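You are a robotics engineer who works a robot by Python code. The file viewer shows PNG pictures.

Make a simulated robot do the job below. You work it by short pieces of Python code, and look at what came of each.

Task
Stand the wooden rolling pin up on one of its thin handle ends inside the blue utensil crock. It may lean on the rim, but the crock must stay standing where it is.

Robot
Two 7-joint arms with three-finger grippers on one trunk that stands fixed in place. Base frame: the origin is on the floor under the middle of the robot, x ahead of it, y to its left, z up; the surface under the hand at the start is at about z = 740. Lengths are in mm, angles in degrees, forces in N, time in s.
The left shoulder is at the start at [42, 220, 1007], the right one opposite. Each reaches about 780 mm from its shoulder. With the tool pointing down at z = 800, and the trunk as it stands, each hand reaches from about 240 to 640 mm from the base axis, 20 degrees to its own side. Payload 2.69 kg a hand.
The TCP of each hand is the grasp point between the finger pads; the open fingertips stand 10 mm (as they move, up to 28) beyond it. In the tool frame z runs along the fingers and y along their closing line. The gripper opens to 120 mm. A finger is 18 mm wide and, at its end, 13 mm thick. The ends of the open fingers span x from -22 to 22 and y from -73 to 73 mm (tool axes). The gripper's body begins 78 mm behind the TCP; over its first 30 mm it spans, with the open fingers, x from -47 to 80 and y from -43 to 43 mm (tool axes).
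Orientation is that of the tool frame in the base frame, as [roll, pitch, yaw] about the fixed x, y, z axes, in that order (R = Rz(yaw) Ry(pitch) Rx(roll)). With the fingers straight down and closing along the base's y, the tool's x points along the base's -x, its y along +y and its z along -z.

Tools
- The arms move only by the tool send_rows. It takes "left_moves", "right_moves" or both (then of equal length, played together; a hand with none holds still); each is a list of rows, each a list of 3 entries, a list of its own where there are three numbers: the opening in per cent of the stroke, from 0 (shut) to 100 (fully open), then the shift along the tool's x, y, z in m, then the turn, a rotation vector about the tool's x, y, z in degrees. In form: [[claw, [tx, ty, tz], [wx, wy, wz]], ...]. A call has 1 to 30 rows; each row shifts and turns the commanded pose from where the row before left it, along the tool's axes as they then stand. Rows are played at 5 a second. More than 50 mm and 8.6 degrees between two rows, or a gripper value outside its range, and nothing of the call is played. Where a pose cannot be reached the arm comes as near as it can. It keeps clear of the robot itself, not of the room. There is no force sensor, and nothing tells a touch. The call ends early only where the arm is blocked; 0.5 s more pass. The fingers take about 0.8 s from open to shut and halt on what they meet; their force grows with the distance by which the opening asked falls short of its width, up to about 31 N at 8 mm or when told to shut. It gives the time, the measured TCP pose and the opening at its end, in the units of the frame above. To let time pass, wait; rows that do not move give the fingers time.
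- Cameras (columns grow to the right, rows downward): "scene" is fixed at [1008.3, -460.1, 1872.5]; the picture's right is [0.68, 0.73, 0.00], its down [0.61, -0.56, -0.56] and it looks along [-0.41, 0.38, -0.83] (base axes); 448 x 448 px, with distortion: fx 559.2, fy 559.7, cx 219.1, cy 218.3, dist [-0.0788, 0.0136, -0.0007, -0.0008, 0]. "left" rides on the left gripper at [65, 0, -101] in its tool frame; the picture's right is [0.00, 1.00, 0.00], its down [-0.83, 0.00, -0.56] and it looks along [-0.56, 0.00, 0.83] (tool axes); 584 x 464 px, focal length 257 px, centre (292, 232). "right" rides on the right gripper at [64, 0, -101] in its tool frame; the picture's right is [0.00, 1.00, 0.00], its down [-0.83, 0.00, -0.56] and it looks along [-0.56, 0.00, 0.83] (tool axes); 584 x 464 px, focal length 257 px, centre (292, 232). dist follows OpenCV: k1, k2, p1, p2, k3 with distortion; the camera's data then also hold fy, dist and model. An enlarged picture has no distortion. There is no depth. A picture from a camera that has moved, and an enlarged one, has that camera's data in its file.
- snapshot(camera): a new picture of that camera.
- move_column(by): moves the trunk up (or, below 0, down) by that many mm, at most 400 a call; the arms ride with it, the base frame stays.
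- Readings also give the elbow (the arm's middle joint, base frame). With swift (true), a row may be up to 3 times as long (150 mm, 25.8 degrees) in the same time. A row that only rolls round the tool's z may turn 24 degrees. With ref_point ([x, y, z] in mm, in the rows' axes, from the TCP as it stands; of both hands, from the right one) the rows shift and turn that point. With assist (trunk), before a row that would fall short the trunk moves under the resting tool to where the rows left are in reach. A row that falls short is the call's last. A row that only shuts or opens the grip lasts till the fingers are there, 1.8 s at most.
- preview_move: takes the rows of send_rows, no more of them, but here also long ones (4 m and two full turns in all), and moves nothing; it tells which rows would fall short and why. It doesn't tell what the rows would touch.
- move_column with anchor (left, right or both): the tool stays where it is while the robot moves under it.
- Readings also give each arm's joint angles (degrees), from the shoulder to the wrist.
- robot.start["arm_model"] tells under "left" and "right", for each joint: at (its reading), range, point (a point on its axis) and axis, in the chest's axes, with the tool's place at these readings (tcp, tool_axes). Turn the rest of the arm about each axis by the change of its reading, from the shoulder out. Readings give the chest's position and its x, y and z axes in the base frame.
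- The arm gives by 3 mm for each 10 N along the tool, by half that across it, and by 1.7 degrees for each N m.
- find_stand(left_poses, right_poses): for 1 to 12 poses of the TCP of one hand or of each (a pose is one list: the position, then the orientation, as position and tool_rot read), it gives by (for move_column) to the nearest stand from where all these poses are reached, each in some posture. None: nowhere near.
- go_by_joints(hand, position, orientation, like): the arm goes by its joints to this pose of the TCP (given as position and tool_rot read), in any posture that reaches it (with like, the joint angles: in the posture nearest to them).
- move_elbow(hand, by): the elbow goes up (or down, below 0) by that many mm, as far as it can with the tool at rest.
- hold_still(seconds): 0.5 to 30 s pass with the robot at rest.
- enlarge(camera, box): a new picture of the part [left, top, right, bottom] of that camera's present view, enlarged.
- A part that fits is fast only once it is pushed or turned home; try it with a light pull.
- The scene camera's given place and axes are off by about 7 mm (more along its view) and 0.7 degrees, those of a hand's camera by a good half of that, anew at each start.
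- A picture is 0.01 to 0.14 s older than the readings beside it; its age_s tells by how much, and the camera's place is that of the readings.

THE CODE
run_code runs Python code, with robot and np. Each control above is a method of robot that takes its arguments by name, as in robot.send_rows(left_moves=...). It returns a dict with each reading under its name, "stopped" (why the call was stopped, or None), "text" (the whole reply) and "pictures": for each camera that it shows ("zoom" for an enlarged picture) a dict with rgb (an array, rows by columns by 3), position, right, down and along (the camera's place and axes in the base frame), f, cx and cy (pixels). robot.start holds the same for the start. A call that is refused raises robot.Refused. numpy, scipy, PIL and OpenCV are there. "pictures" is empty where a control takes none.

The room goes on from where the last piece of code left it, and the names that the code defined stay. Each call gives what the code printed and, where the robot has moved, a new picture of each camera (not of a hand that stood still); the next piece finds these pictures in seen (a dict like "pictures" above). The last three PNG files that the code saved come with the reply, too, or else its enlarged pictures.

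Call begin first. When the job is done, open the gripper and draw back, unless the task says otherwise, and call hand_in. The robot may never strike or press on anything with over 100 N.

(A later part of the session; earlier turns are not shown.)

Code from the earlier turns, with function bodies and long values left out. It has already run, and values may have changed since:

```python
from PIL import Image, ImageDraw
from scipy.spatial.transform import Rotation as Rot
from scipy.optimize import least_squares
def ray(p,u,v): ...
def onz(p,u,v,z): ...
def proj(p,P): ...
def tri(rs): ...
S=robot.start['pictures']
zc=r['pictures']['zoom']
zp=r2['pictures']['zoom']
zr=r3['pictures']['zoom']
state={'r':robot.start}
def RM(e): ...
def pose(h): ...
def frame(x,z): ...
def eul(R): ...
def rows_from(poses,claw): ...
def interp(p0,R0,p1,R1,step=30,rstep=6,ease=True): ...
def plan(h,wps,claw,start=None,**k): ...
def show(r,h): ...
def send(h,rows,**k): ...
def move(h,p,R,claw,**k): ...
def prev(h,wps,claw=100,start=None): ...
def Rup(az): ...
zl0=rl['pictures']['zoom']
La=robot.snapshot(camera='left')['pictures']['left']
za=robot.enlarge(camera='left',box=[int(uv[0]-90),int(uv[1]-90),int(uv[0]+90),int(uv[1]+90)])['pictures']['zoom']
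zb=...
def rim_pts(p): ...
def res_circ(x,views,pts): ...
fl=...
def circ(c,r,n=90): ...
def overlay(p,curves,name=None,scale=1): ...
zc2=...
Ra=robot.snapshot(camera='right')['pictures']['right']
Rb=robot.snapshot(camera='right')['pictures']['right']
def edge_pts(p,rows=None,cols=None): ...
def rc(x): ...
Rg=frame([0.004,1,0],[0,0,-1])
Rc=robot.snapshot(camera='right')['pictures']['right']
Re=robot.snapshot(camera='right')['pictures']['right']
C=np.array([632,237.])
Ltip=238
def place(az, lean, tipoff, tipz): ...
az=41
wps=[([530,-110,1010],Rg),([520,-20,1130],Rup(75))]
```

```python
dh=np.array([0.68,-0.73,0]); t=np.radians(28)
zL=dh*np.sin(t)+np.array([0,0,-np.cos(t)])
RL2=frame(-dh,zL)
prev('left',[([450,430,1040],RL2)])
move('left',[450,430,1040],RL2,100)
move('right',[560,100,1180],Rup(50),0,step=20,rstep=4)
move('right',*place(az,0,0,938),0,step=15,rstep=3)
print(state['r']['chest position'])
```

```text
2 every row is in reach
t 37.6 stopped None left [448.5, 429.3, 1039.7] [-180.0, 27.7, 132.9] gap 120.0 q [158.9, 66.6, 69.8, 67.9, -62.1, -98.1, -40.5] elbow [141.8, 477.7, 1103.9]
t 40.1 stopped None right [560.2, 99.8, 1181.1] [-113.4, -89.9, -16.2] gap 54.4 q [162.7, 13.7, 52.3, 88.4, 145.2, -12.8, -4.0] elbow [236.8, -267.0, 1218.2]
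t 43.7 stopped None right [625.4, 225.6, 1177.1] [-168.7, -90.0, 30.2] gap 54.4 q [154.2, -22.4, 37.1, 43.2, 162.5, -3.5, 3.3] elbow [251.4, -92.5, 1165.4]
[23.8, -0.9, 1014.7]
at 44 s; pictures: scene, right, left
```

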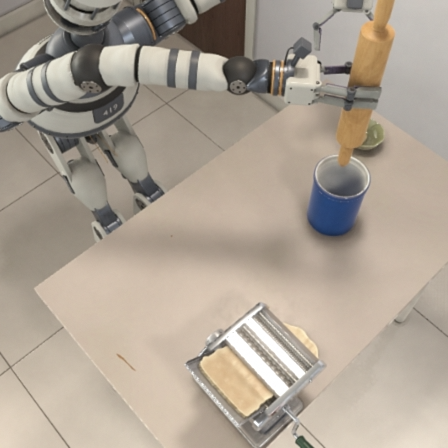

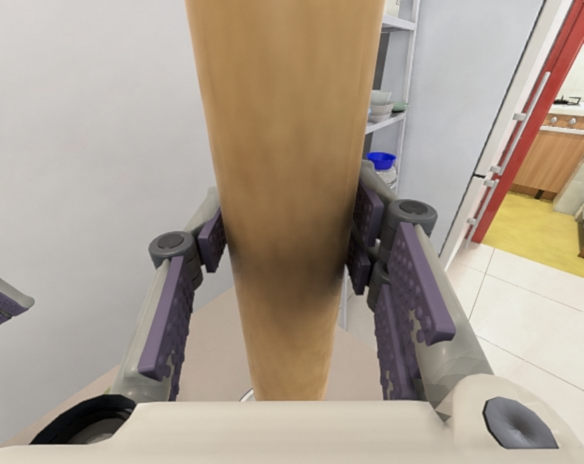

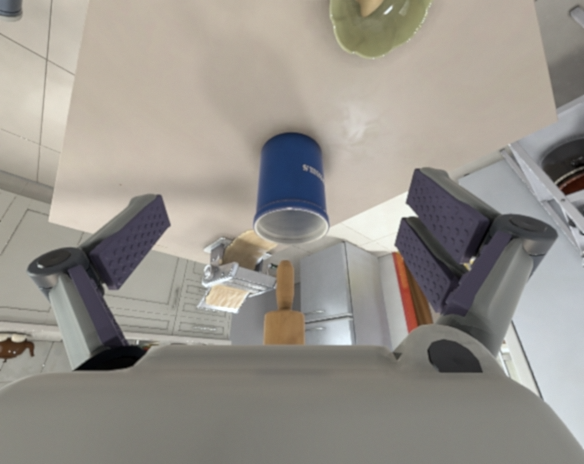

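```python
print(state['r']['text'])
zl=robot.enlarge(camera='left',box=[180,120,400,350])['pictures']['zoom']
zs=robot.enlarge(camera='scene',box=[270,90,420,240])['pictures']['zoom']
def pin_curves(off=(0,0,0),Lt=None):
    p,R=pose('right'); Lt=Lt or Ltip; out=[]
    a=np.linspace(0,2*np.pi,40)
    for x,r_ in ((-Lt,7),(-Lt+73.5,28.3),(-Lt+361.5,28.3),(-Lt+435,7)):
        out.append((p+R.apply(np.stack([np.full(40,x),r_*np.cos(a),r_*np.sin(a)],1)+np.array(off)),'lime'))
    return out
ck=[(circ([632,237,897],59),'red'),(circ([632,237,740],59),'yellow')]
overlay(zl,pin_curves()+ck,'a.png',2); overlay(zs,pin_curves()+ck,'b.png',2)
```

```text
t: 43.7
left_position: [448.9, 429.5, 1039.7]
left_tool_rot: [-180.0, 28.0, 133.0]
left_finger_gap: 120.0
left_joint angles: [159.3, 66.6, 70.0, 67.8, -61.9, -98.2, -40.6]
left_elbow: [144.8, 474.8, 1105.1]
right_position: [625.4, 225.6, 1177.1]
right_tool_rot: [-168.7, -90.0, 30.2]
right_finger_gap: 54.4
right_joint angles: [154.2, -22.4, 37.1, 43.2, 162.5, -3.5, 3.3]
right_elbow: [251.4, -92.5, 1165.4]
right hand out of reach, approached as far as the arm can: row 13 (row 13: the arm would meet the robot's body; short by 8.0 mm and 0.0 degrees)
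right joints allow a turn about the tool's z of: [170.0, -30.0]
trunk travel left (down, up): [-375.0, 63.0]
chest position: [23.8, -0.9, 1014.7]
chest axes: [[0.9261, 0.0, -0.3773], [0.0, 1.0, -0.0001], [0.3773, 0.0001, 0.9261]]
at 44 s; pictures: a.png, b.png
```

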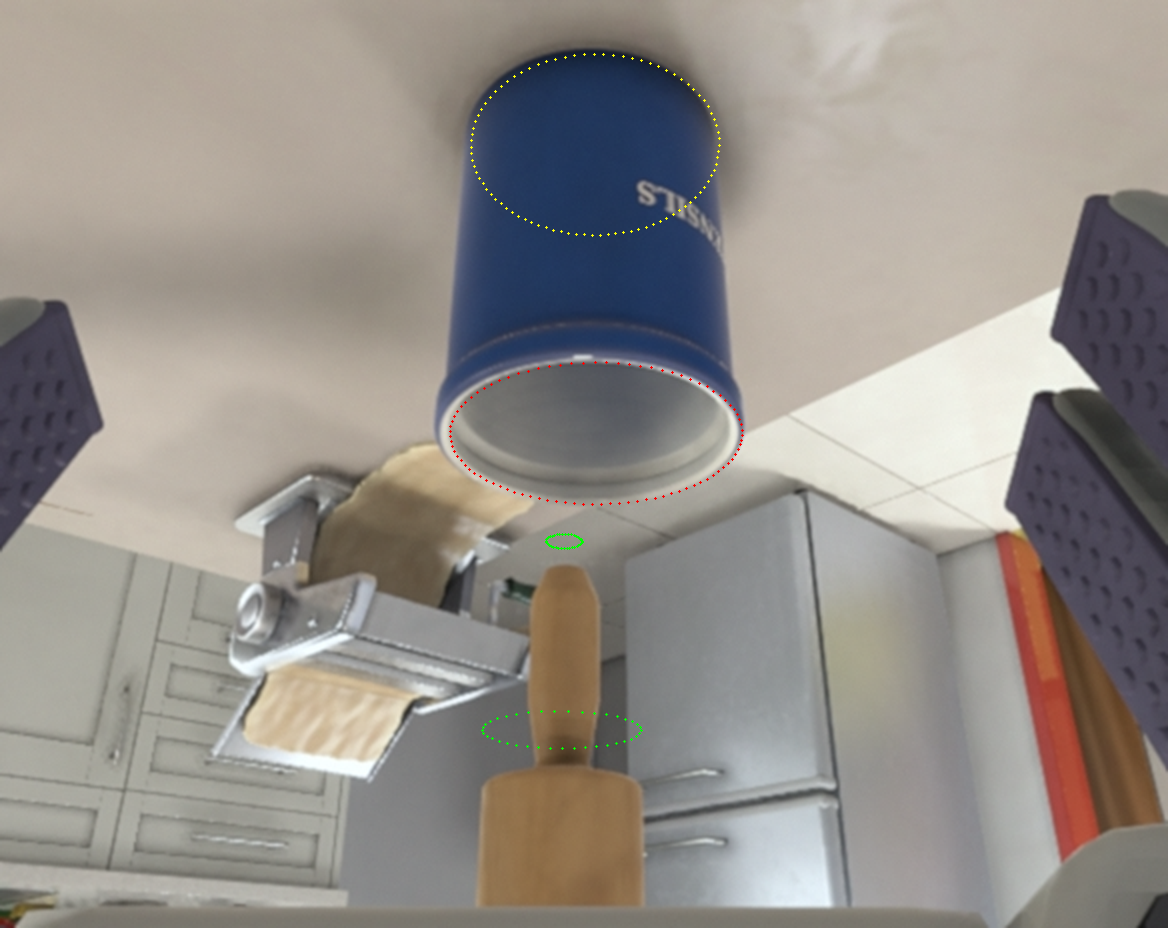

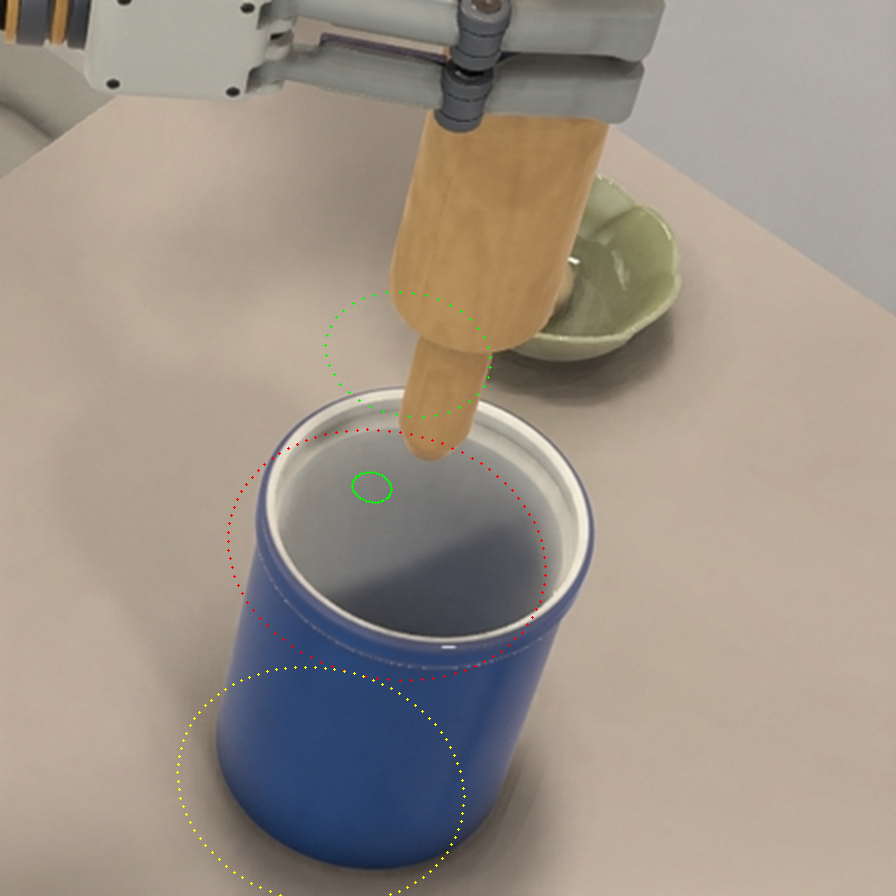

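```python
r=robot.move_elbow(hand='right',by=-50); state['r']=r; print(r['text'])
Ltip=229
prev('right',[place(az,0,0,935),place(az,0,0,850),place(az,0,0,760),place(az,23,42,750)],claw=0)
```

```text
t: 44.1
left_position: [448.9, 429.5, 1039.7]
left_tool_rot: [-180.0, 28.0, 133.0]
left_finger_gap: 120.0
left_joint angles: [159.3, 66.6, 70.0, 67.8, -61.9, -98.2, -40.5]
left_elbow: [144.8, 474.8, 1105.1]
right_position: [625.5, 225.6, 1177.0]
right_tool_rot: [-164.4, -90.0, 25.7]
right_finger_gap: 54.4
right_joint angles: [154.2, -22.4, 37.1, 43.2, 162.5, -3.5, 3.3]
right_elbow: [250.7, -91.7, 1164.6]
right hand out of reach, approached as far as the arm can: row 1
trunk travel left (down, up): [-375.0, 63.0]
chest position: [23.8, -0.9, 1014.7]
chest axes: [[0.9261, 0.0, -0.3773], [0.0, 1.0, -0.0001], [0.3773, 0.0001, 0.9261]]
5 right hand would fall short: row 1, 2, 3, 4, 5 (row 1: the arm would meet the robot's body; short by 15.0 mm and 0.0 degrees; another posture of the arm reaches the last pose; with assist the robot looks for a place from which the rows are in reach)
at 44 s; pictures: scene, right
```

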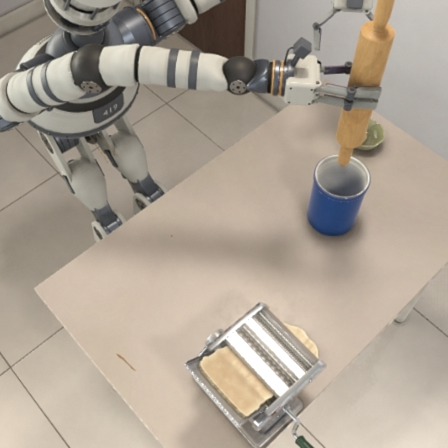

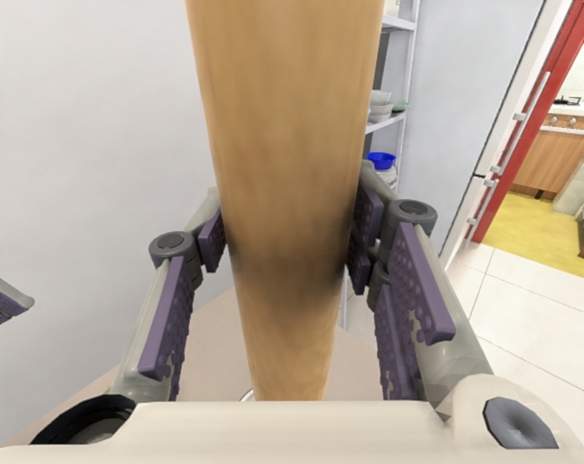

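```python
move('right',[570,140,1178],Rup(47),0,step=15,rstep=3)
r=robot.move_elbow(hand='right',by=-100); state['r']=r; print(r['text'])
for a_ in (41,46,50):
    print(a_);prev('right',[place(a_,0,0,930),place(a_,0,0,850),place(a_,0,0,760),place(a_,23,42,750)],claw=0)
```

```text
t 46.5 stopped None right [569.7, 140.4, 1177.1] [72.2, -89.6, 155.1] gap 54.4 q [168.5, -1.4, 40.9, 82.2, 146.7, -18.9, 10.7] elbow [219.7, -196.0, 1235.0]
t: 47.5
left_position: [448.8, 429.4, 1039.9]
left_tool_rot: [-180.0, 28.0, 133.0]
left_finger_gap: 120.0
left_joint angles: [159.4, 66.6, 70.0, 67.7, -61.9, -98.3, -40.5]
left_elbow: [144.8, 474.8, 1105.1]
right_position: [569.3, 139.9, 1177.5]
right_tool_rot: [72.9, -89.5, 154.3]
right_finger_gap: 54.4
right_joint angles: [163.0, 4.1, 50.5, 82.3, 162.5, -15.3, -15.2]
right_elbow: [237.8, -219.0, 1221.0]
right hand out of reach, approached as far as the arm can: row 1
trunk travel left (down, up): [-375.0, 63.0]
chest position: [23.9, -0.9, 1014.2]
chest axes: [[0.9256, 0.0, -0.3785], [0.0, 1.0, -0.0001], [0.3785, 0.0001, 0.9256]]
41
6 right hand would fall short: row 2, 3, 4, 5, 6 (row 2: the arm would meet the robot's body; short by 11.0 mm and 1.0 degrees; another posture of the arm reaches the last pose; with assist the robot looks for a place from which the rows are in reach)
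46
6 right hand would fall short: row 6 (row 6: the arm would meet the robot's body; short by 28.0 mm and 12.0 degrees; another posture of the arm reaches the last pose; with assist the robot looks for a place from which the rows are in reach)
50
6 every row is in reach
at 47 s; pictures: scene, right
```

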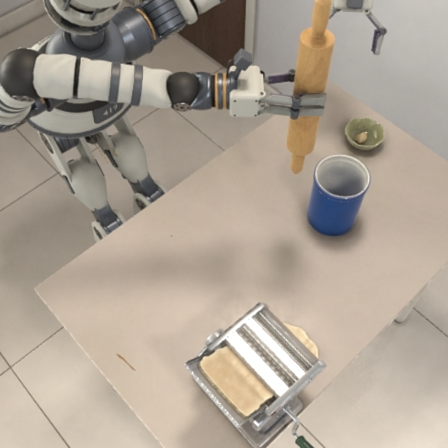

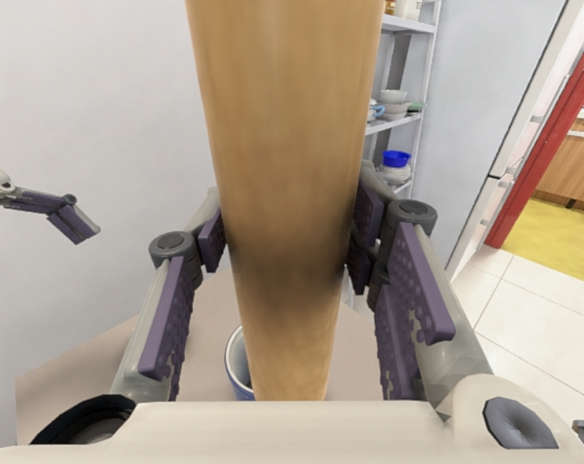

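```python
AM=robot.start['arm_model']['right']
def fk(q,r=None):
    r=r or state['r']
    T=np.eye(4); Ts=[]
    for i in range(7):
        a=np.array(AM['axis'][i]);a/=np.linalg.norm(a);p=np.array(AM['point'][i]);R=Rot.from_rotvec(a*np.radians(q[i]-AM['at'][i])).as_matrix()
        M=np.eye(4);M[:3,:3]=R;M[:3,3]=p-R@p;T=T@M;Ts.append(T)
    A=np.array(r['chest axes']).T; c=np.array(r['chest position'])
    p=c+A@(T[:3,:3]@np.array(AM['tcp'])+T[:3,3]); R=A@T[:3,:3]@np.array(AM['tool_axes']).T
    e=c+A@(Ts[2][:3,:3]@np.array(AM['point'][3])+Ts[2][:3,3])
    return p,Rot.from_matrix(R),e
q=state['r']['right_joint angles'];p,R,e=fk(q);print(p,(R.inv()*pose('right')[1]).as_rotvec(degrees=True),e)
lo=np.array(AM['range'])[:,0];hi=np.array(AM['range'])[:,1]
def ik(pt,Rt,q3,q0):
    def f(x):
        q=np.insert(x,2,q3);p,R,e=fk(q);return np.concatenate([p-pt,3*(R.inv()*Rt).as_rotvec(degrees=True)])
    s=least_squares(f,np.delete(q0,2)); q=np.insert(s.x,2,q3); return q,np.linalg.norm(s.fun),fk(q)[2]
for name,ps in (('back',([570,140,1178],Rup(47))),('top50',place(50,0,0,930)),('low50',place(50,0,0,760)),('leanB50',place(50,23,42,750)),('leanA50',place(50,-23,-42,750)),('leanB56',place(56,23,42,750))):
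    print(name)
    for q3 in (40,60,80,100,120):
        q,err,e=ik(np.array(ps[0],float),ps[1],q3,np.array([130,10,q3,60,140,20,-40.]))
        print('  ',q,round(err,1),e)
```

```text
[ 569.9  138.9 1176.9] [ 0.1  0.  -0. ] [ 241.1 -220.1 1221.5]
back
   [169.2  -2.1  40.   82.  146.  -19.   13.1] 0.0 [ 219.  -192.  1238.1]
   [157.2   7.9  60.   82.  185.1 -14.2 -46.4] 0.0 [ 258.9 -237.  1202.9]
   [143.7  12.8  80.   82.   36.4  20.1  83.8] 0.0 [ 292.6 -258.5 1153.8]
   [129.7  12.8 100.   82.   44.6  29.9  57.2] 0.0 [ 317.8 -258.5 1098.4]
   [116.2   7.9 120.   81.9  43.6  40.6  38.3] 0.0 [ 332.6 -237.  1040.7]
top50
   [144.5 -22.4  40.   31.3  61.9 -10.7  95.3] 0.0 [ 275.9  -93.5 1128.4]
   [139.8 -18.7  60.   31.3 186.7   7.  -50.6] 0.0 [ 286.7 -104.7 1118.1]
   [134.1 -16.7  80.   31.3 125.4   9.7 -10.5] 0.0 [ 295.8 -110.9 1102.9]
   [128.  -16.7 100.   31.3  94.3  15.6  -0.8] 0.0 [ 301.9 -110.9 1085.1]
   [122.3 -18.7 120.   31.3  74.5  21.9  -2.7] 0.0 [ 303.9 -104.7 1067.4]
low50
   [131.2 -19.2  40.   48.8 137.7 -23.4   6.8] 0.0 [ 304.  -108.4 1073.7]
   [123.7 -13.1  60.   48.8 136.9 -16.3 -15.5] 0.0 [ 317.9 -131.5 1047.9]
   [114.7  -9.8  80.   48.8 151.  -10.1 -51.8] 0.0 [ 324.6 -143.9 1013.9]
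   [105.3  -9.8 100.   48.8  13.9   8.5  63.3] 0.0 [ 323.1 -143.9  977.4]
   [ 96.3 -13.  120.   48.8  40.2  13.5  14.8] 0.0 [ 313.8 -131.5  944. ]
leanB50
   [131.3 -22.9  40.   54.9 152.7 -29.3 -30.4] 0.0 [ 296.4  -91.  1071.5]
   [122.2 -15.6  60.   54.9 152.  -23.6 -54.7] 0.0 [ 314.6 -119.  1039.9]
   [111.5 -11.8  80.   54.9 158.5 -18.4 -85.2] 0.0 [ 321.6 -134.   998.1]
   [ 100.3  -11.8  100.    54.9  175.1  -15.6 -125.2] 0.0 [ 316.7 -134.1  953.8]
   [ 89.6 -15.6 120.   54.9  15.1  16.7  11.1] 0.0 [ 300.7 -119.   914.5]
leanA50
   [121.4 -17.8  40.   35.2 111.7 -21.8  50.4] 0.0 [ 314.2 -115.  1028.7]
   [116.3 -13.6  60.   35.2  95.3 -15.   45.2] 0.0 [ 320.  -128.8 1012.2]
   [110.1 -11.4  80.   35.2  69.6  -8.1  49.8] 0.0 [ 322.  -136.2  991.4]
   [103.6 -11.4 100.   35.2 169.5   4.2 -70.9] 0.0 [ 319.9 -136.2  969.3]
   [ 97.4 -13.6 120.   35.2 104.2   9.3 -26.6] 0.0 [ 314.1 -128.8  949.2]
leanB56
   [130.2 -20.3  40.   53.9 134.2 -28.6 -15.2] 0.0 [ 302.9 -102.9 1068.4]
   [121.6 -13.4  60.   53.9 129.5 -19.8 -34.2] 0.0 [ 318.7 -130.  1037.8]
   [111.4  -9.7  80.   53.9 136.4 -11.1 -63.7] 0.0 [ 324.7 -144.4  997.8]
   [100.8  -9.7 100.   53.9   8.    6.8  42.7] 0.0 [ 320.1 -144.4  955.6]
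   [ 90.7 -13.4 120.   53.9  47.3  13.  -18.8] 0.0 [ 305.9 -130.   917.7]
at 47 s; pictures: none, as the robot has not moved
```

```python
def prevf(h,wps,claw=0,step=25,rstep=6):
    rows=plan(h,wps,claw,step=step,rstep=rstep,ease=False)
    r=robot.preview_move(**{h+'_moves':rows[:30]}); print(len(rows),r['text']); return r
for a_ in (52,55,58):
    for sg in (1,-1):
        pf,Rf=place(a_,23*sg,42*sg,748)
        print(a_,sg,end=' ');prevf('right',[place(a_,0,0,930),place(a_,0,0,760),(pf,Rf),(pf-Rf.apply([0,0,100]),Rf)])
```

```text
52 1 21 every row is in reach
52 -1 21 every row is in reach
55 1 21 every row is in reach
55 -1 21 every row is in reach
58 1 20 right hand would fall short: row 5 (row 5: the arm is stretched; short by 5.0 mm and 0.0 degrees; another posture of the arm reaches the last pose; with assist the robot looks for a place from which the rows are in reach)
58 -1 20 right hand would fall short: row 5, 16 (row 5: the arm is stretched; short by 5.0 mm and 0.0 degrees; another posture of the arm reaches the last pose; with assist the robot looks for a place from which the rows are in reach)
at 47 s; pictures: scene
```

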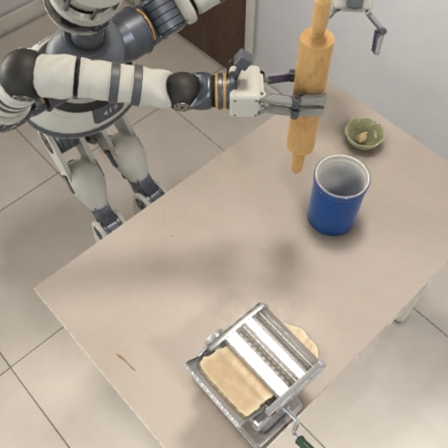

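```python
cal=[]
def grab(lbox,sbox):
    d=dict(pose=pose('right'),lpose=pose('left'))
    d['L']=robot.enlarge(camera='left',box=lbox)['pictures']['zoom']
    d['S']=robot.enlarge(camera='scene',box=sbox)['pictures']['zoom']
    d['R']=robot.snapshot(camera='right')['pictures']['right']
    cal.append(d); return d
grab([160,120,400,350],[250,90,400,240])
az=53
r=move('right',*place(az,0,0,930),0,step=15,rstep=3); print(r['text'])
d=grab([180,120,400,350],[270,90,420,240])
overlay(d['L'],pin_curves()+ck,'a.png',2); overlay(d['S'],pin_curves()+ck,'b.png',2)
```

```text
t 50.2 stopped None right [632.8, 236.7, 1160.4] [-80.9, -89.8, -46.2] gap 54.4 q [129.8, -18.3, 91.7, 25.0, 132.2, 15.8, -30.0] elbow [296.9, -100.0, 1092.2]
t: 50.2
left_position: [448.9, 429.5, 1039.8]
left_tool_rot: [-180.0, 28.0, 133.0]
left_finger_gap: 120.0
left_joint angles: [159.0, 66.7, 69.8, 67.9, -61.9, -97.9, -40.6]
left_elbow: [142.5, 478.5, 1103.6]
right_position: [632.8, 236.7, 1160.4]
right_tool_rot: [-80.9, -89.8, -46.2]
right_finger_gap: 54.4
right_joint angles: [129.8, -18.3, 91.7, 25.0, 132.2, 15.8, -30.0]
right_elbow: [296.9, -100.0, 1092.2]
right joints allow a turn about the tool's z of: [210.0, -150.0]
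trunk travel left (down, up): [-375.0, 63.0]
chest position: [22.5, -0.1, 1015.6]
chest axes: [[0.9274, 0.0, -0.374], [0.0, 1.0, -0.0001], [0.374, 0.0001, 0.9274]]
at 50 s; pictures: scene, right, a.png, b.png
```

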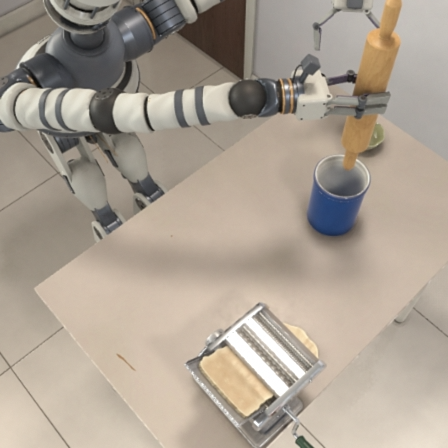

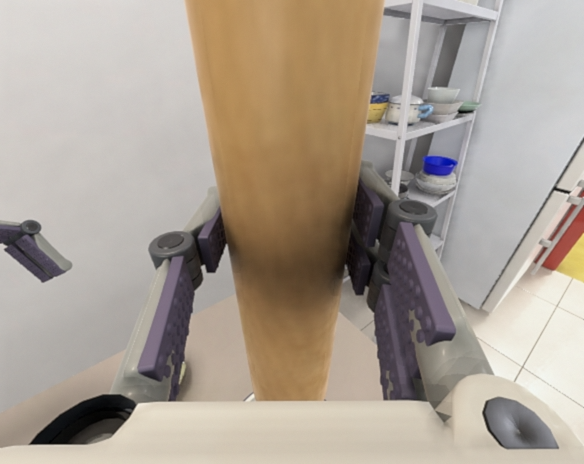

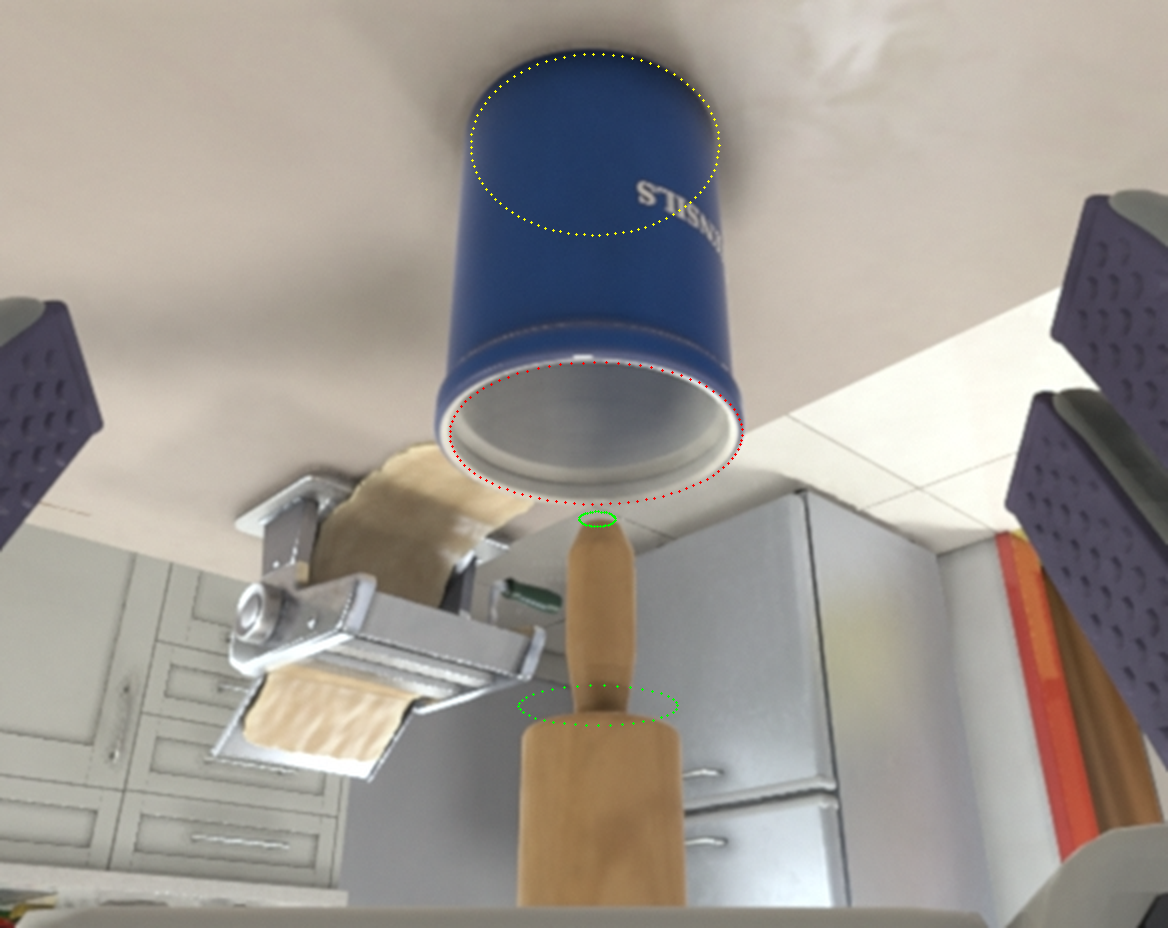

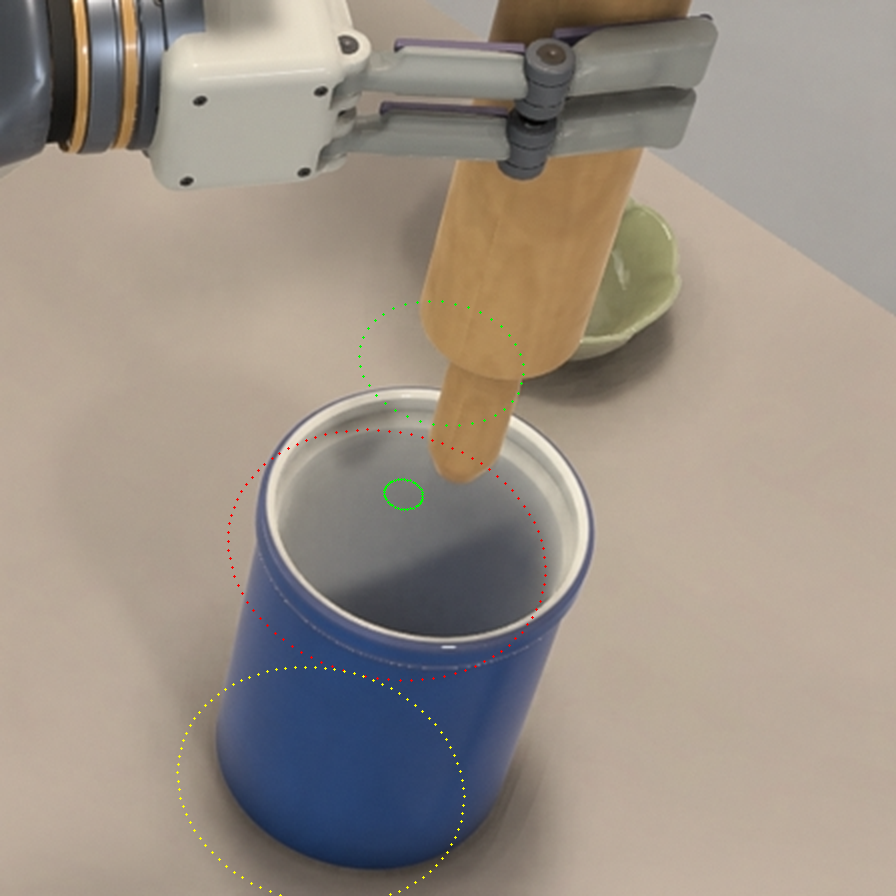

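```python
from scipy.ndimage import map_coordinates, gaussian_filter
def rim_edge(p,c,shift=(0,0)):
    E=proj(p,circ(c,59,72))+shift; c0=E.mean(0); im=p['rgb'].astype(float); out=[]
    Rr=gaussian_filter(im[...,0],0.7); Bb=gaussian_filter(im[...,2],0.7)
    for e in E:
        d=(e-c0)/np.linalg.norm(e-c0); s=np.arange(-14,14,0.25); P=e+s[:,None]*d
        r_=map_coordinates(Rr,[P[:,1],P[:,0]],order=1); b_=map_coordinates(Bb,[P[:,1],P[:,0]],order=1)
        g=r_[8:]-r_[:-8]; ok=[i for i in range(6,len(g)-8) if r_[i-2]>150 and b_[i+10]-r_[i+10]>8]
        if not ok: continue
        i=min(ok,key=lambda i:g[i])
        if g[i]<-25: out.append(P[i+4])
    return np.array(out)
c0=[630,235,900]
LV=[(zl0,[(280,421)]),(za,[(290,365)]),(zb,[]),(zc2,[(290,359)]),(cal[1]['L'],[(295,251.5)])]
LE=[np.vstack([rim_edge(p,c0)]+[np.array(x,float)[None] for x in ex]) for p,ex in LV]
SE=rim_edge(zc,c0,shift=np.array([233,162])-proj(zc,c0)[0])
print([len(e) for e in LE],len(SE))
def adj(p,x):
    B=np.stack([p['right'],p['down'],p['along']],1); B2=B@Rot.from_rotvec(x[3:6],degrees=True).as_matrix()
    q=dict(p); q['position']=p['position']+B@x[:3]; q['right'],q['down'],q['along']=B2.T; return q
def dist_circ(p,E,c,r_):
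    P=np.array([onz(p,u,v,c[2]) for u,v in E]); return np.hypot(P[:,0]-c[0],P[:,1]-c[1])-r_
ims=[overlay(cal[0]['L'],[],scale=1),overlay(cal[0]['S'],[],scale=1)]
W=Image.new('RGB',(584+448,464));W.paste(ims[0],(0,0));W.paste(ims[1],(584,0));W.save('c0.png')
W=Image.new('RGB',(584*3,464*2))
for i,(p,E) in enumerate(zip([v[0] for v in LV]+[zc],LE+[SE])):
    im=Image.fromarray(p['rgb']);d_=ImageDraw.Draw(im)
    for u,v in E:d_.ellipse([u-1.5,v-1.5,u+1.5,v+1.5],fill='red')
    W.paste(im,(584*(i%3),464*(i//3)))
W.save('e.png')
```

```text
[43, 50, 48, 37, 28] 50
at 50 s; pictures: c0.png, e.png
```

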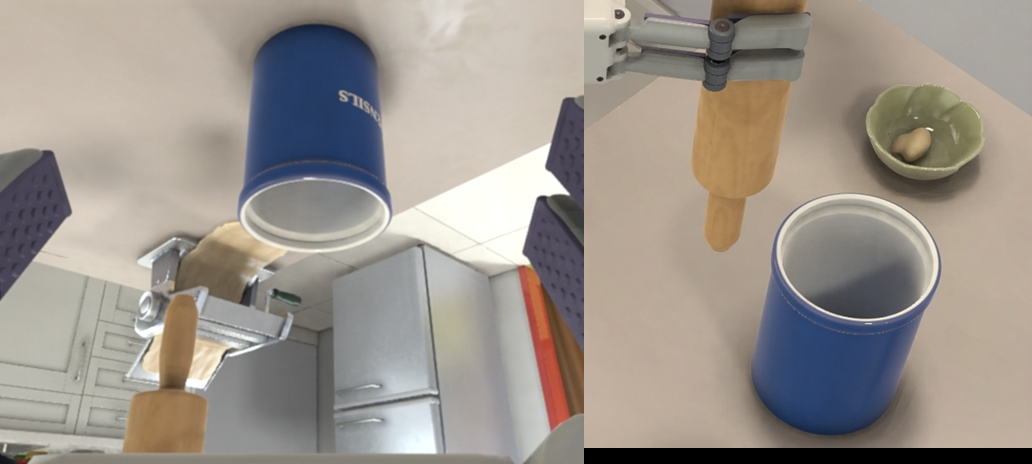

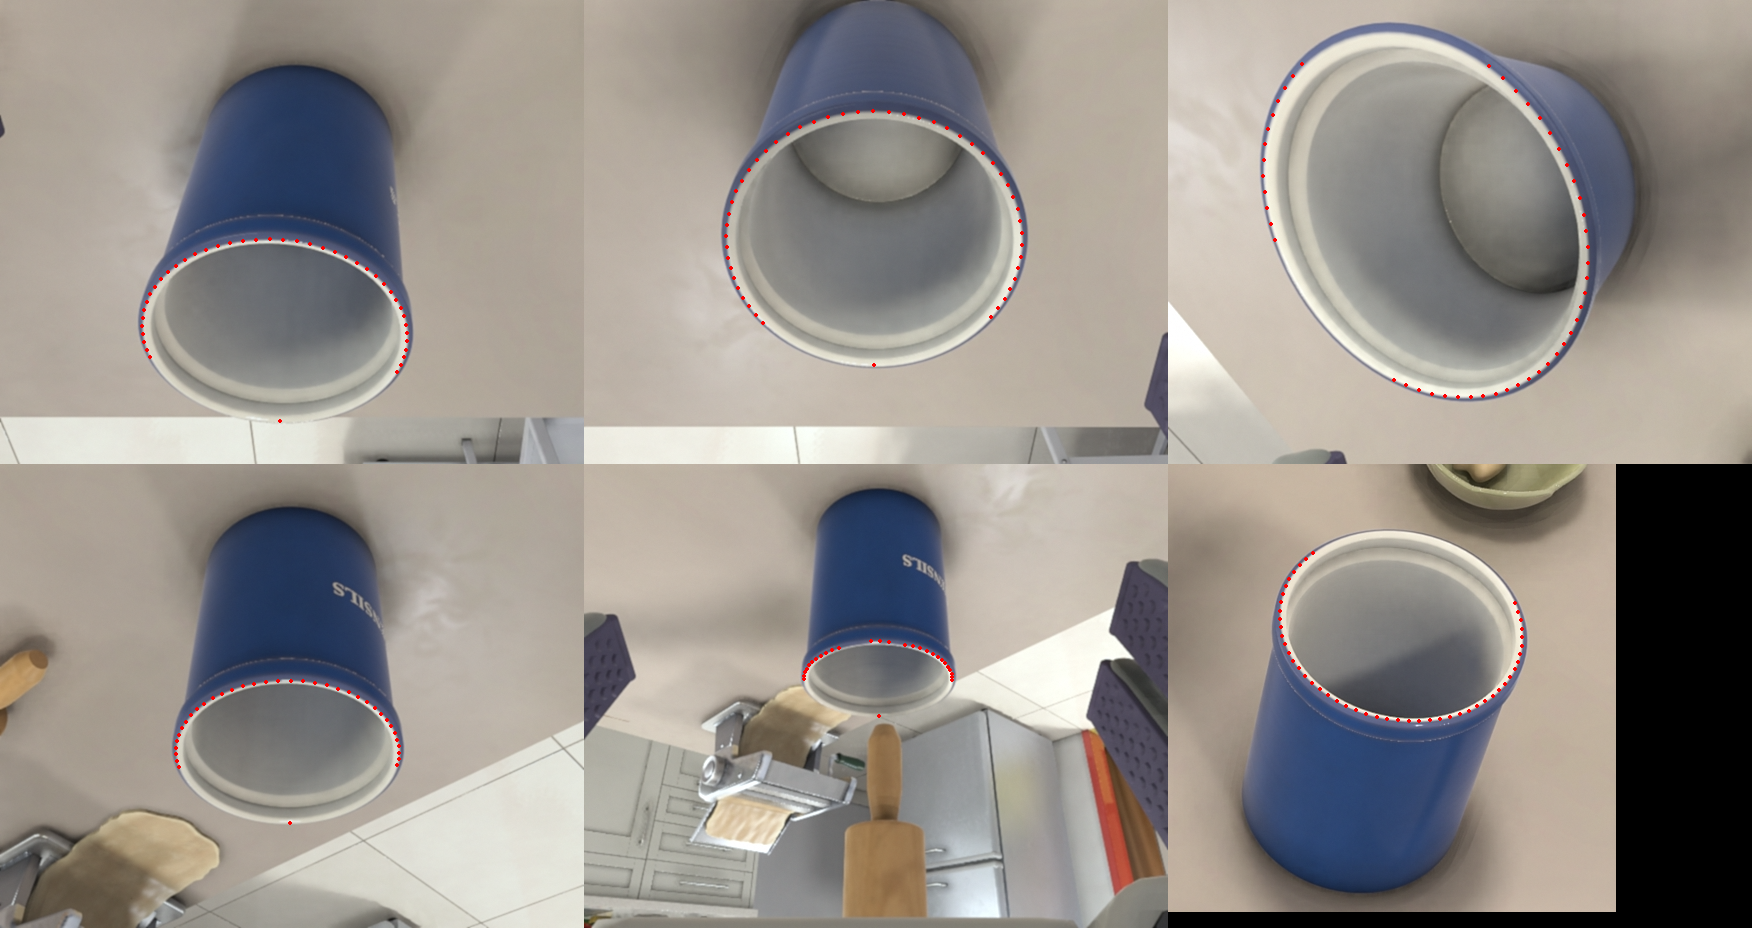

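```python
PO={'speck':[('S',zp,179,89),('L',S['left'],32,96),('R',Ra,349.5,21),('R',zr,361.5,5),('R',Rb,148.3,64.5),('R',Rc,45,86),('R',Re,64,83)],
 'tp':[('S',zp,393,78),('R',zr,551,205),('L',La,152,75),('L',zc2,38,195),('R',Ra,467,172)],
 'tm':[('S',zp,38,362),('R',Ra,103,173),('R',Rb,295,291),('R',Rc,293,382)]}
tipobs=[(cal[1],(300,263),(230,235)),(cal[0],(184,297),(138,246))]
basepts=[('L',zl0,[(298,65),(250,76),(345,76)]),('L',zc2,[(295,43),(250,54),(340,54)]),('L',cal[1]['L'],[(295,24.5)]),('S',zc,[(190,427),(130,411),(245,415)])]
def resid(x,det=False):
    cam={'L':x[0:6],'R':x[6:12],'S':x[12:18]}; cr=x[18:22]; fz,fr,br=x[22:25]; tip=x[25:28]; pts=x[28:].reshape(-1,3); o={}
    o['prior']=np.concatenate([x[0:3]/3,x[3:6]/0.4,x[6:9]/3,x[9:12]/0.4,x[12:15]/8,x[15:18]/0.7,[(pts[0,2]-740)/2,(pts[1,2]-768)/2,(pts[2,2]-768)/2,tip[1]/2,(tip[2]-1)/3]])
    for i,((p,_),E) in enumerate(zip(LV,LE)): o['rim%d'%i]=dist_circ(adj(p,cam['L']),E,cr[:3],cr[3])/2.5
    o['rimS']=dist_circ(adj(zc,cam['S']),SE,cr[:3],cr[3])/2.5
    o['floor']=np.concatenate([dist_circ(adj(p,cam['L']),E,[cr[0],cr[1],fz],fr) for p,E in zip((za,zb),fl)])/1.5
    o['base']=np.concatenate([dist_circ(adj(p,cam[k]),E,[cr[0],cr[1],pts[0,2]+2],br) for k,p,E in basepts])/1.5
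    def pr(k,p,u,v,P):
        q=adj(p,cam[k]); return (proj(q,P)[0]-[u,v])*((P-q['position'])@q['along'])/q['f']
    for P,(n,ob) in zip(pts,PO.items()): o[n]=np.concatenate([pr(*a,P) for a in ob])/1.5
    t=[]
    for d,l,s_ in tipobs:
        P=d['pose'][0]+d['pose'][1].apply(tip); t+=[pr('L',d['L'],*l,P),pr('S',d['S'],*s_,P)]
    o['tip']=np.concatenate(t)/1.2
    return o if det else np.concatenate(list(o.values()))
x0=np.concatenate([np.zeros(18),[630,235,900,59,746,53,58,-228,0,1],[404,-83,740,546,65,768,546,-360,768]])
fb=least_squares(resid,x0,loss='soft_l1'); X=fb.x
sd=np.sqrt(np.diag(np.linalg.inv(fb.jac.T@fb.jac)))
print('L',X[:6],'R',X[6:12],'S',X[12:18]);print('crock',X[18:22],sd[18:22],'floor',X[22:25],sd[22:25],'tip',X[25:28],sd[25:28]);print(X[28:].reshape(-1,3))
for k,v in resid(X,True).items(): print(k,round(float(np.sqrt(np.mean(v**2))),2),end='; ')
inn=[np.array([(155,238),(290,349),(428,238),(290,119)]),np.array([(120,170),(230,47),(411,250),(300,383)])]
print([dist_circ(adj(p,X[:6]),E,X[18:21],0) for p,E in zip((za,zb),inn)])
overlay(adj(za,X[:6]),[(circ(X[18:21],54,40),'red'),(circ(X[18:21]-[0,0,12],54,40),'lime'),(circ(X[18:21]-[0,0,20],52,40),'yellow'),(circ([X[18],X[19],X[22]],X[23],40),'cyan')],'a.png',2)
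```

```text
L [ 4.9  1.4 -0.9  0.1 -0.1 -0.5] R [ 2.5 -0.6  9.3 -0.3  0.1  0.6] S [-11.5   0.7  -1.   -0.4  -0.1   0.4]
crock [630.4 240.9 898.3  59.9] [0.6 0.5 1.3 0.2] floor [751.   52.7  59.2] [4.2 1.3 1.2] tip [-226.9    4.5    5.2] [1.4 1.3 1. ]
[[ 410.8  -80.8  739.3]
 [ 551.4   67.9  765.4]
 [ 547.7 -351.   770.2]]
prior 1.16; rim0 0.14; rim1 0.12; rim2 0.16; rim3 0.12; rim4 0.29; rimS 0.09; floor 0.33; base 0.43; speck 0.52; tp 0.63; tm 0.76; tip 0.49; [array([54.8, 49.3, 56. , 56.6]), array([52. , 56.8, 56.4, 53.3])]
at 50 s; pictures: a.png
```

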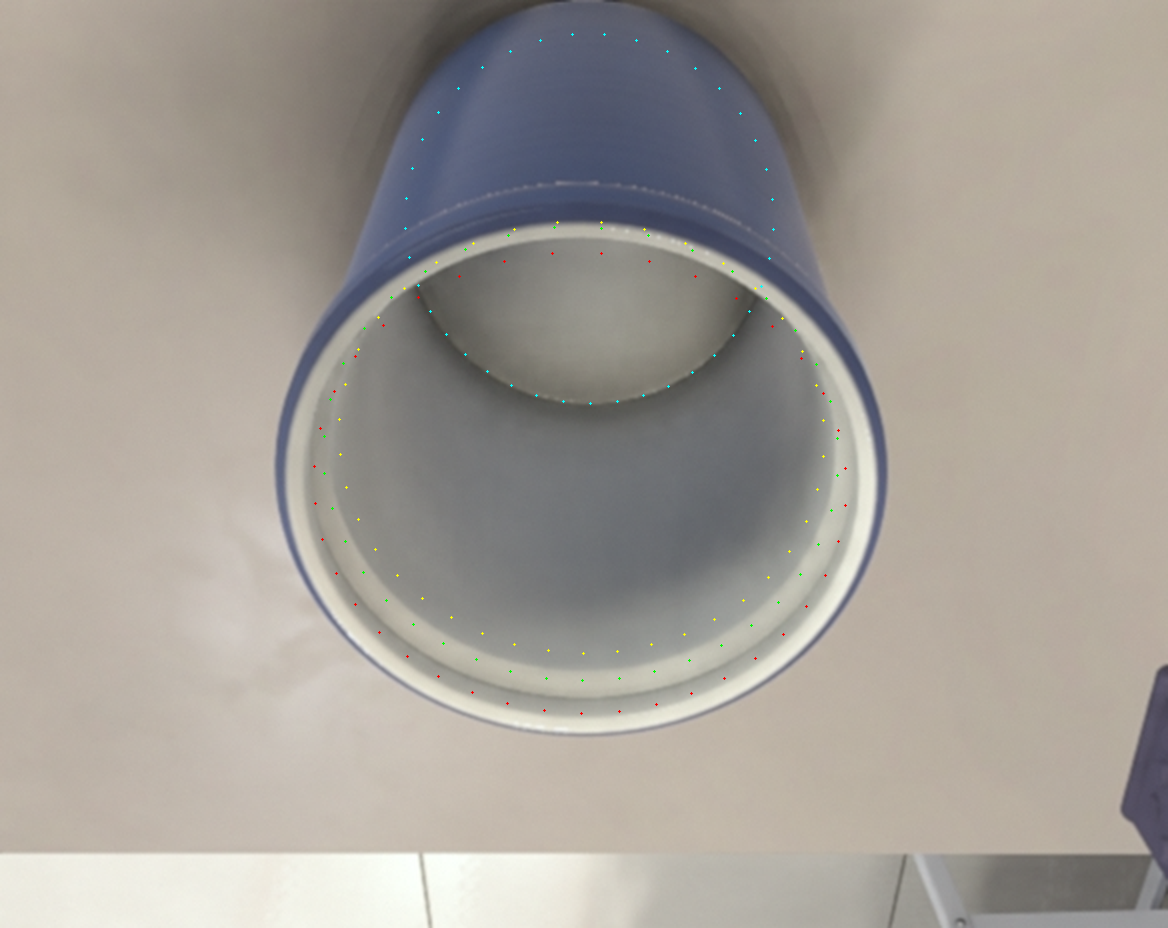

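```python
C=X[18:20].copy(); tipT=X[25:28].copy(); aT=np.array([0,0.5,2.5])-tipT; aT/=np.linalg.norm(aT)
Rpin=frame(aT,np.array([0,0,1])-aT*aT[2])  # pin frame in tool frame
def place2(lean,tipoff,tipz,az=53):
    # lean toward tool +y; tip moved the other way by tipoff
    R0=Rup(az); l=R0.apply([0,1,0]); a=np.array([0,0,1.])*np.cos(np.radians(lean))+l*np.sin(np.radians(lean))
    R=frame(a,R0.apply([0,0,1]))*Rpin.inv()
    return np.array([C[0],C[1],tipz])-l*tipoff-R.apply(tipT),R
def status(az=53):
    p,R=pose('right'); t=p+R.apply(tipT); a=R.apply(aT); R0=Rup(az); l=R0.apply([0,1,0]); f_=R0.apply([0,0,1])
    m=t+a*(898-t[2])/a[2]; c=np.array([C[0],C[1],0])
    print('tip lat %.1f fwd %.1f z %.1f | axis at rim lat %.1f fwd %.1f | lean %.1f | chest'%((t-c)@l,(t-c)@f_,t[2],(m-c)@l,(m-c)@f_,np.degrees(np.arccos(a[2]))),state['r']['chest position'])
def pin_curves():
    p,R=pose('right'); out=[]; a=np.linspace(0,2*np.pi,40)
    for x,r_ in ((0,5.5),(80,28.3),(150,28.3),(338,28.3),(418,5.5)):
        out.append((p+R.apply(tipT+Rpin.apply(np.stack([np.full(40,x),r_*np.cos(a),r_*np.sin(a)],1))),'lime'))
    return out
ck=[(circ(X[18:21],X[21]),'red'),(circ([C[0],C[1],741],59),'yellow')]
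prevf('right',[place2(0,0,925),place2(0,0,800),place2(0,0,765),place2(23,42,748)])
move('right',*place2(0,0,925),0,step=10,rstep=2); status()
r=move('right',*place2(0,0,835),0,step=12,rstep=2); status(); print([l for l in r['text'].split('\n') if 'reach' in l])
d=grab([180,120,400,350],[270,90,420,240])
overlay(adj(d['L'],X[:6]),pin_curves()+ck,'a.png',1); overlay(adj(d['S'],X[12:18]),pin_curves()+ck,'b.png',1)
```

```text
12 every row is in reach
t 50.8 stopped None right [627.3, 239.9, 1151.5] [-124.4, -88.7, -2.7] gap 54.4 q [131.3, -15.9, 85.2, 31.5, 131.1, 12.2, -21.2] elbow [298.1, -112.2, 1095.4]
tip lat -1.6 fwd -0.4 z 924.5 | axis at rim lat -1.7 fwd -0.4 | lean 0.1 | chest [22.4, -0.0, 1015.6]
t 53.3 stopped None right [630.0, 238.1, 1061.2] [-131.7, -88.5, 5.0] gap 54.4 q [124.8, -10.6, 76.6, 45.0, 127.4, -1.0, -16.2] elbow [315.8, -138.6, 1067.5]
tip lat 1.4 fwd -1.2 z 834.2 | axis at rim lat 1.5 fwd -0.9 | lean 0.3 | chest [22.5, -0.1, 1015.5]
[]
at 53 s; pictures: scene, right, a.png, b.png
```

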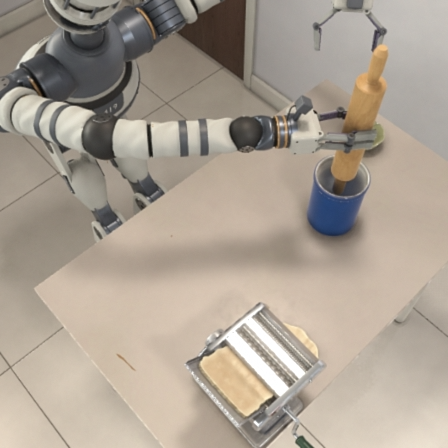

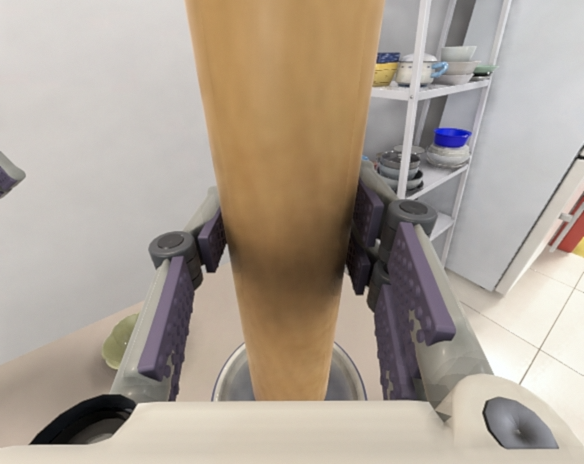

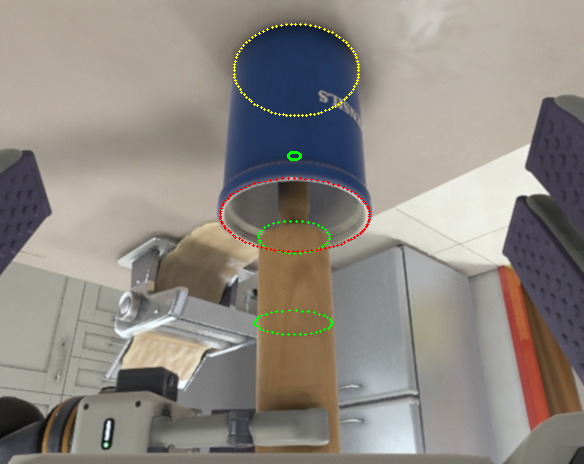

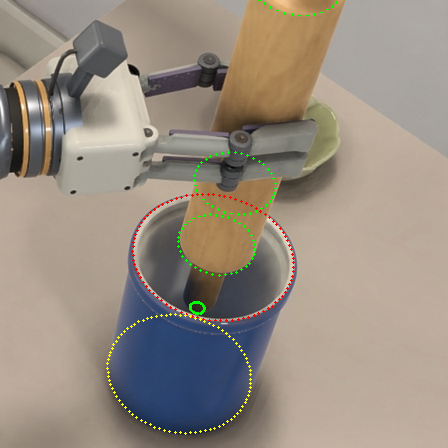

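```python
prevf('right',[place2(0,0,780),place2(12,20,768),place2(20,35,762),place2(23.5,42,748)],step=10,rstep=2)
r=move('right',*place2(0,0,780),0,step=10,rstep=2); status(); print([l for l in r['text'].split('\n') if 'reach' in l])
r=move('right',*place2(12,20,768),0,step=6,rstep=1.5); status(); print([l for l in r['text'].split('\n') if 'reach' in l])
```

```text
18 every row is in reach
t 55.6 stopped None right [628.1, 239.7, 1007.7] [-118.3, -88.8, -8.8] gap 54.4 q [121.0, -10.4, 70.7, 48.3, 127.9, -9.0, -15.8] elbow [319.6, -145.5, 1044.4]
tip lat -0.8 fwd 0.6 z 780.8 | axis at rim lat -0.7 fwd 0.4 | lean 0.1 | chest [22.4, -0.1, 1015.6]
[]
t 58.2 stopped None right [649.2, 222.0, 990.7] [-92.1, -77.4, -35.0] gap 54.4 q [104.8, -10.3, 103.3, 40.9, 110.1, 5.6, -23.0] elbow [318.4, -142.1, 982.7]
tip lat -18.7 fwd -0.3 z 768.3 | axis at rim lat 7.9 fwd -0.9 | lean 11.6 | chest [22.5, -0.1, 1015.6]
[]
at 58 s; pictures: scene, right
```

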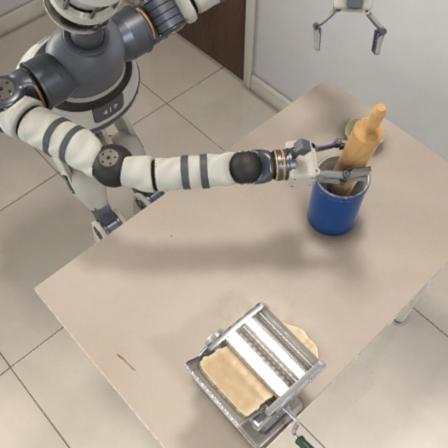

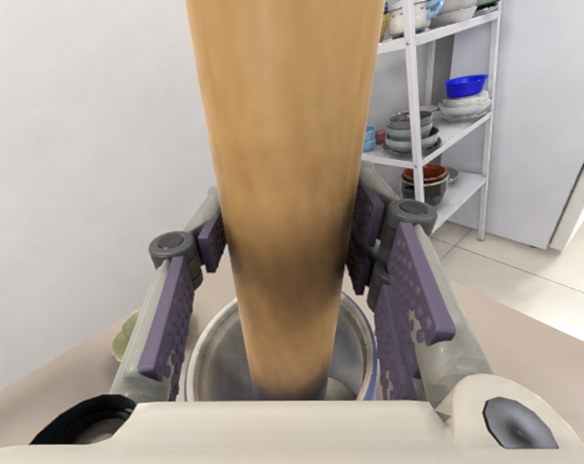

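```python
r=move('right',*place2(22,39,760),0,step=5,rstep=1.3); status(); print([l for l in r['text'].split('\n') if 'reach' in l])
d=grab([200,120,400,320],[290,110,420,240])
overlay(adj(d['L'],X[:6]),pin_curves()+ck,'a.png',1); overlay(adj(d['S'],X[12:18]),pin_curves()+ck,'b.png',1)
zR=robot.enlarge(camera='right',box=[130,200,430,430])['pictures']['zoom']
overlay(adj(zR,X[6:12]),ck+[(circ([C[0],C[1],748],53),'cyan')],'c.png',2)
```

```text
t 61.2 stopped None right [666.7, 212.1, 970.5] [-92.0, -66.9, -34.7] gap 54.4 q [99.0, -15.8, 124.1, 29.4, 116.1, 15.8, -41.3] elbow [309.8, -116.1, 963.8]
tip lat -38.5 fwd 0.5 z 760.0 | axis at rim lat 17.4 fwd 1.0 | lean 22.1 | chest [22.5, -0.1, 1015.6]
[]
at 61 s; pictures: scene, right, a.png, b.png, c.png
```

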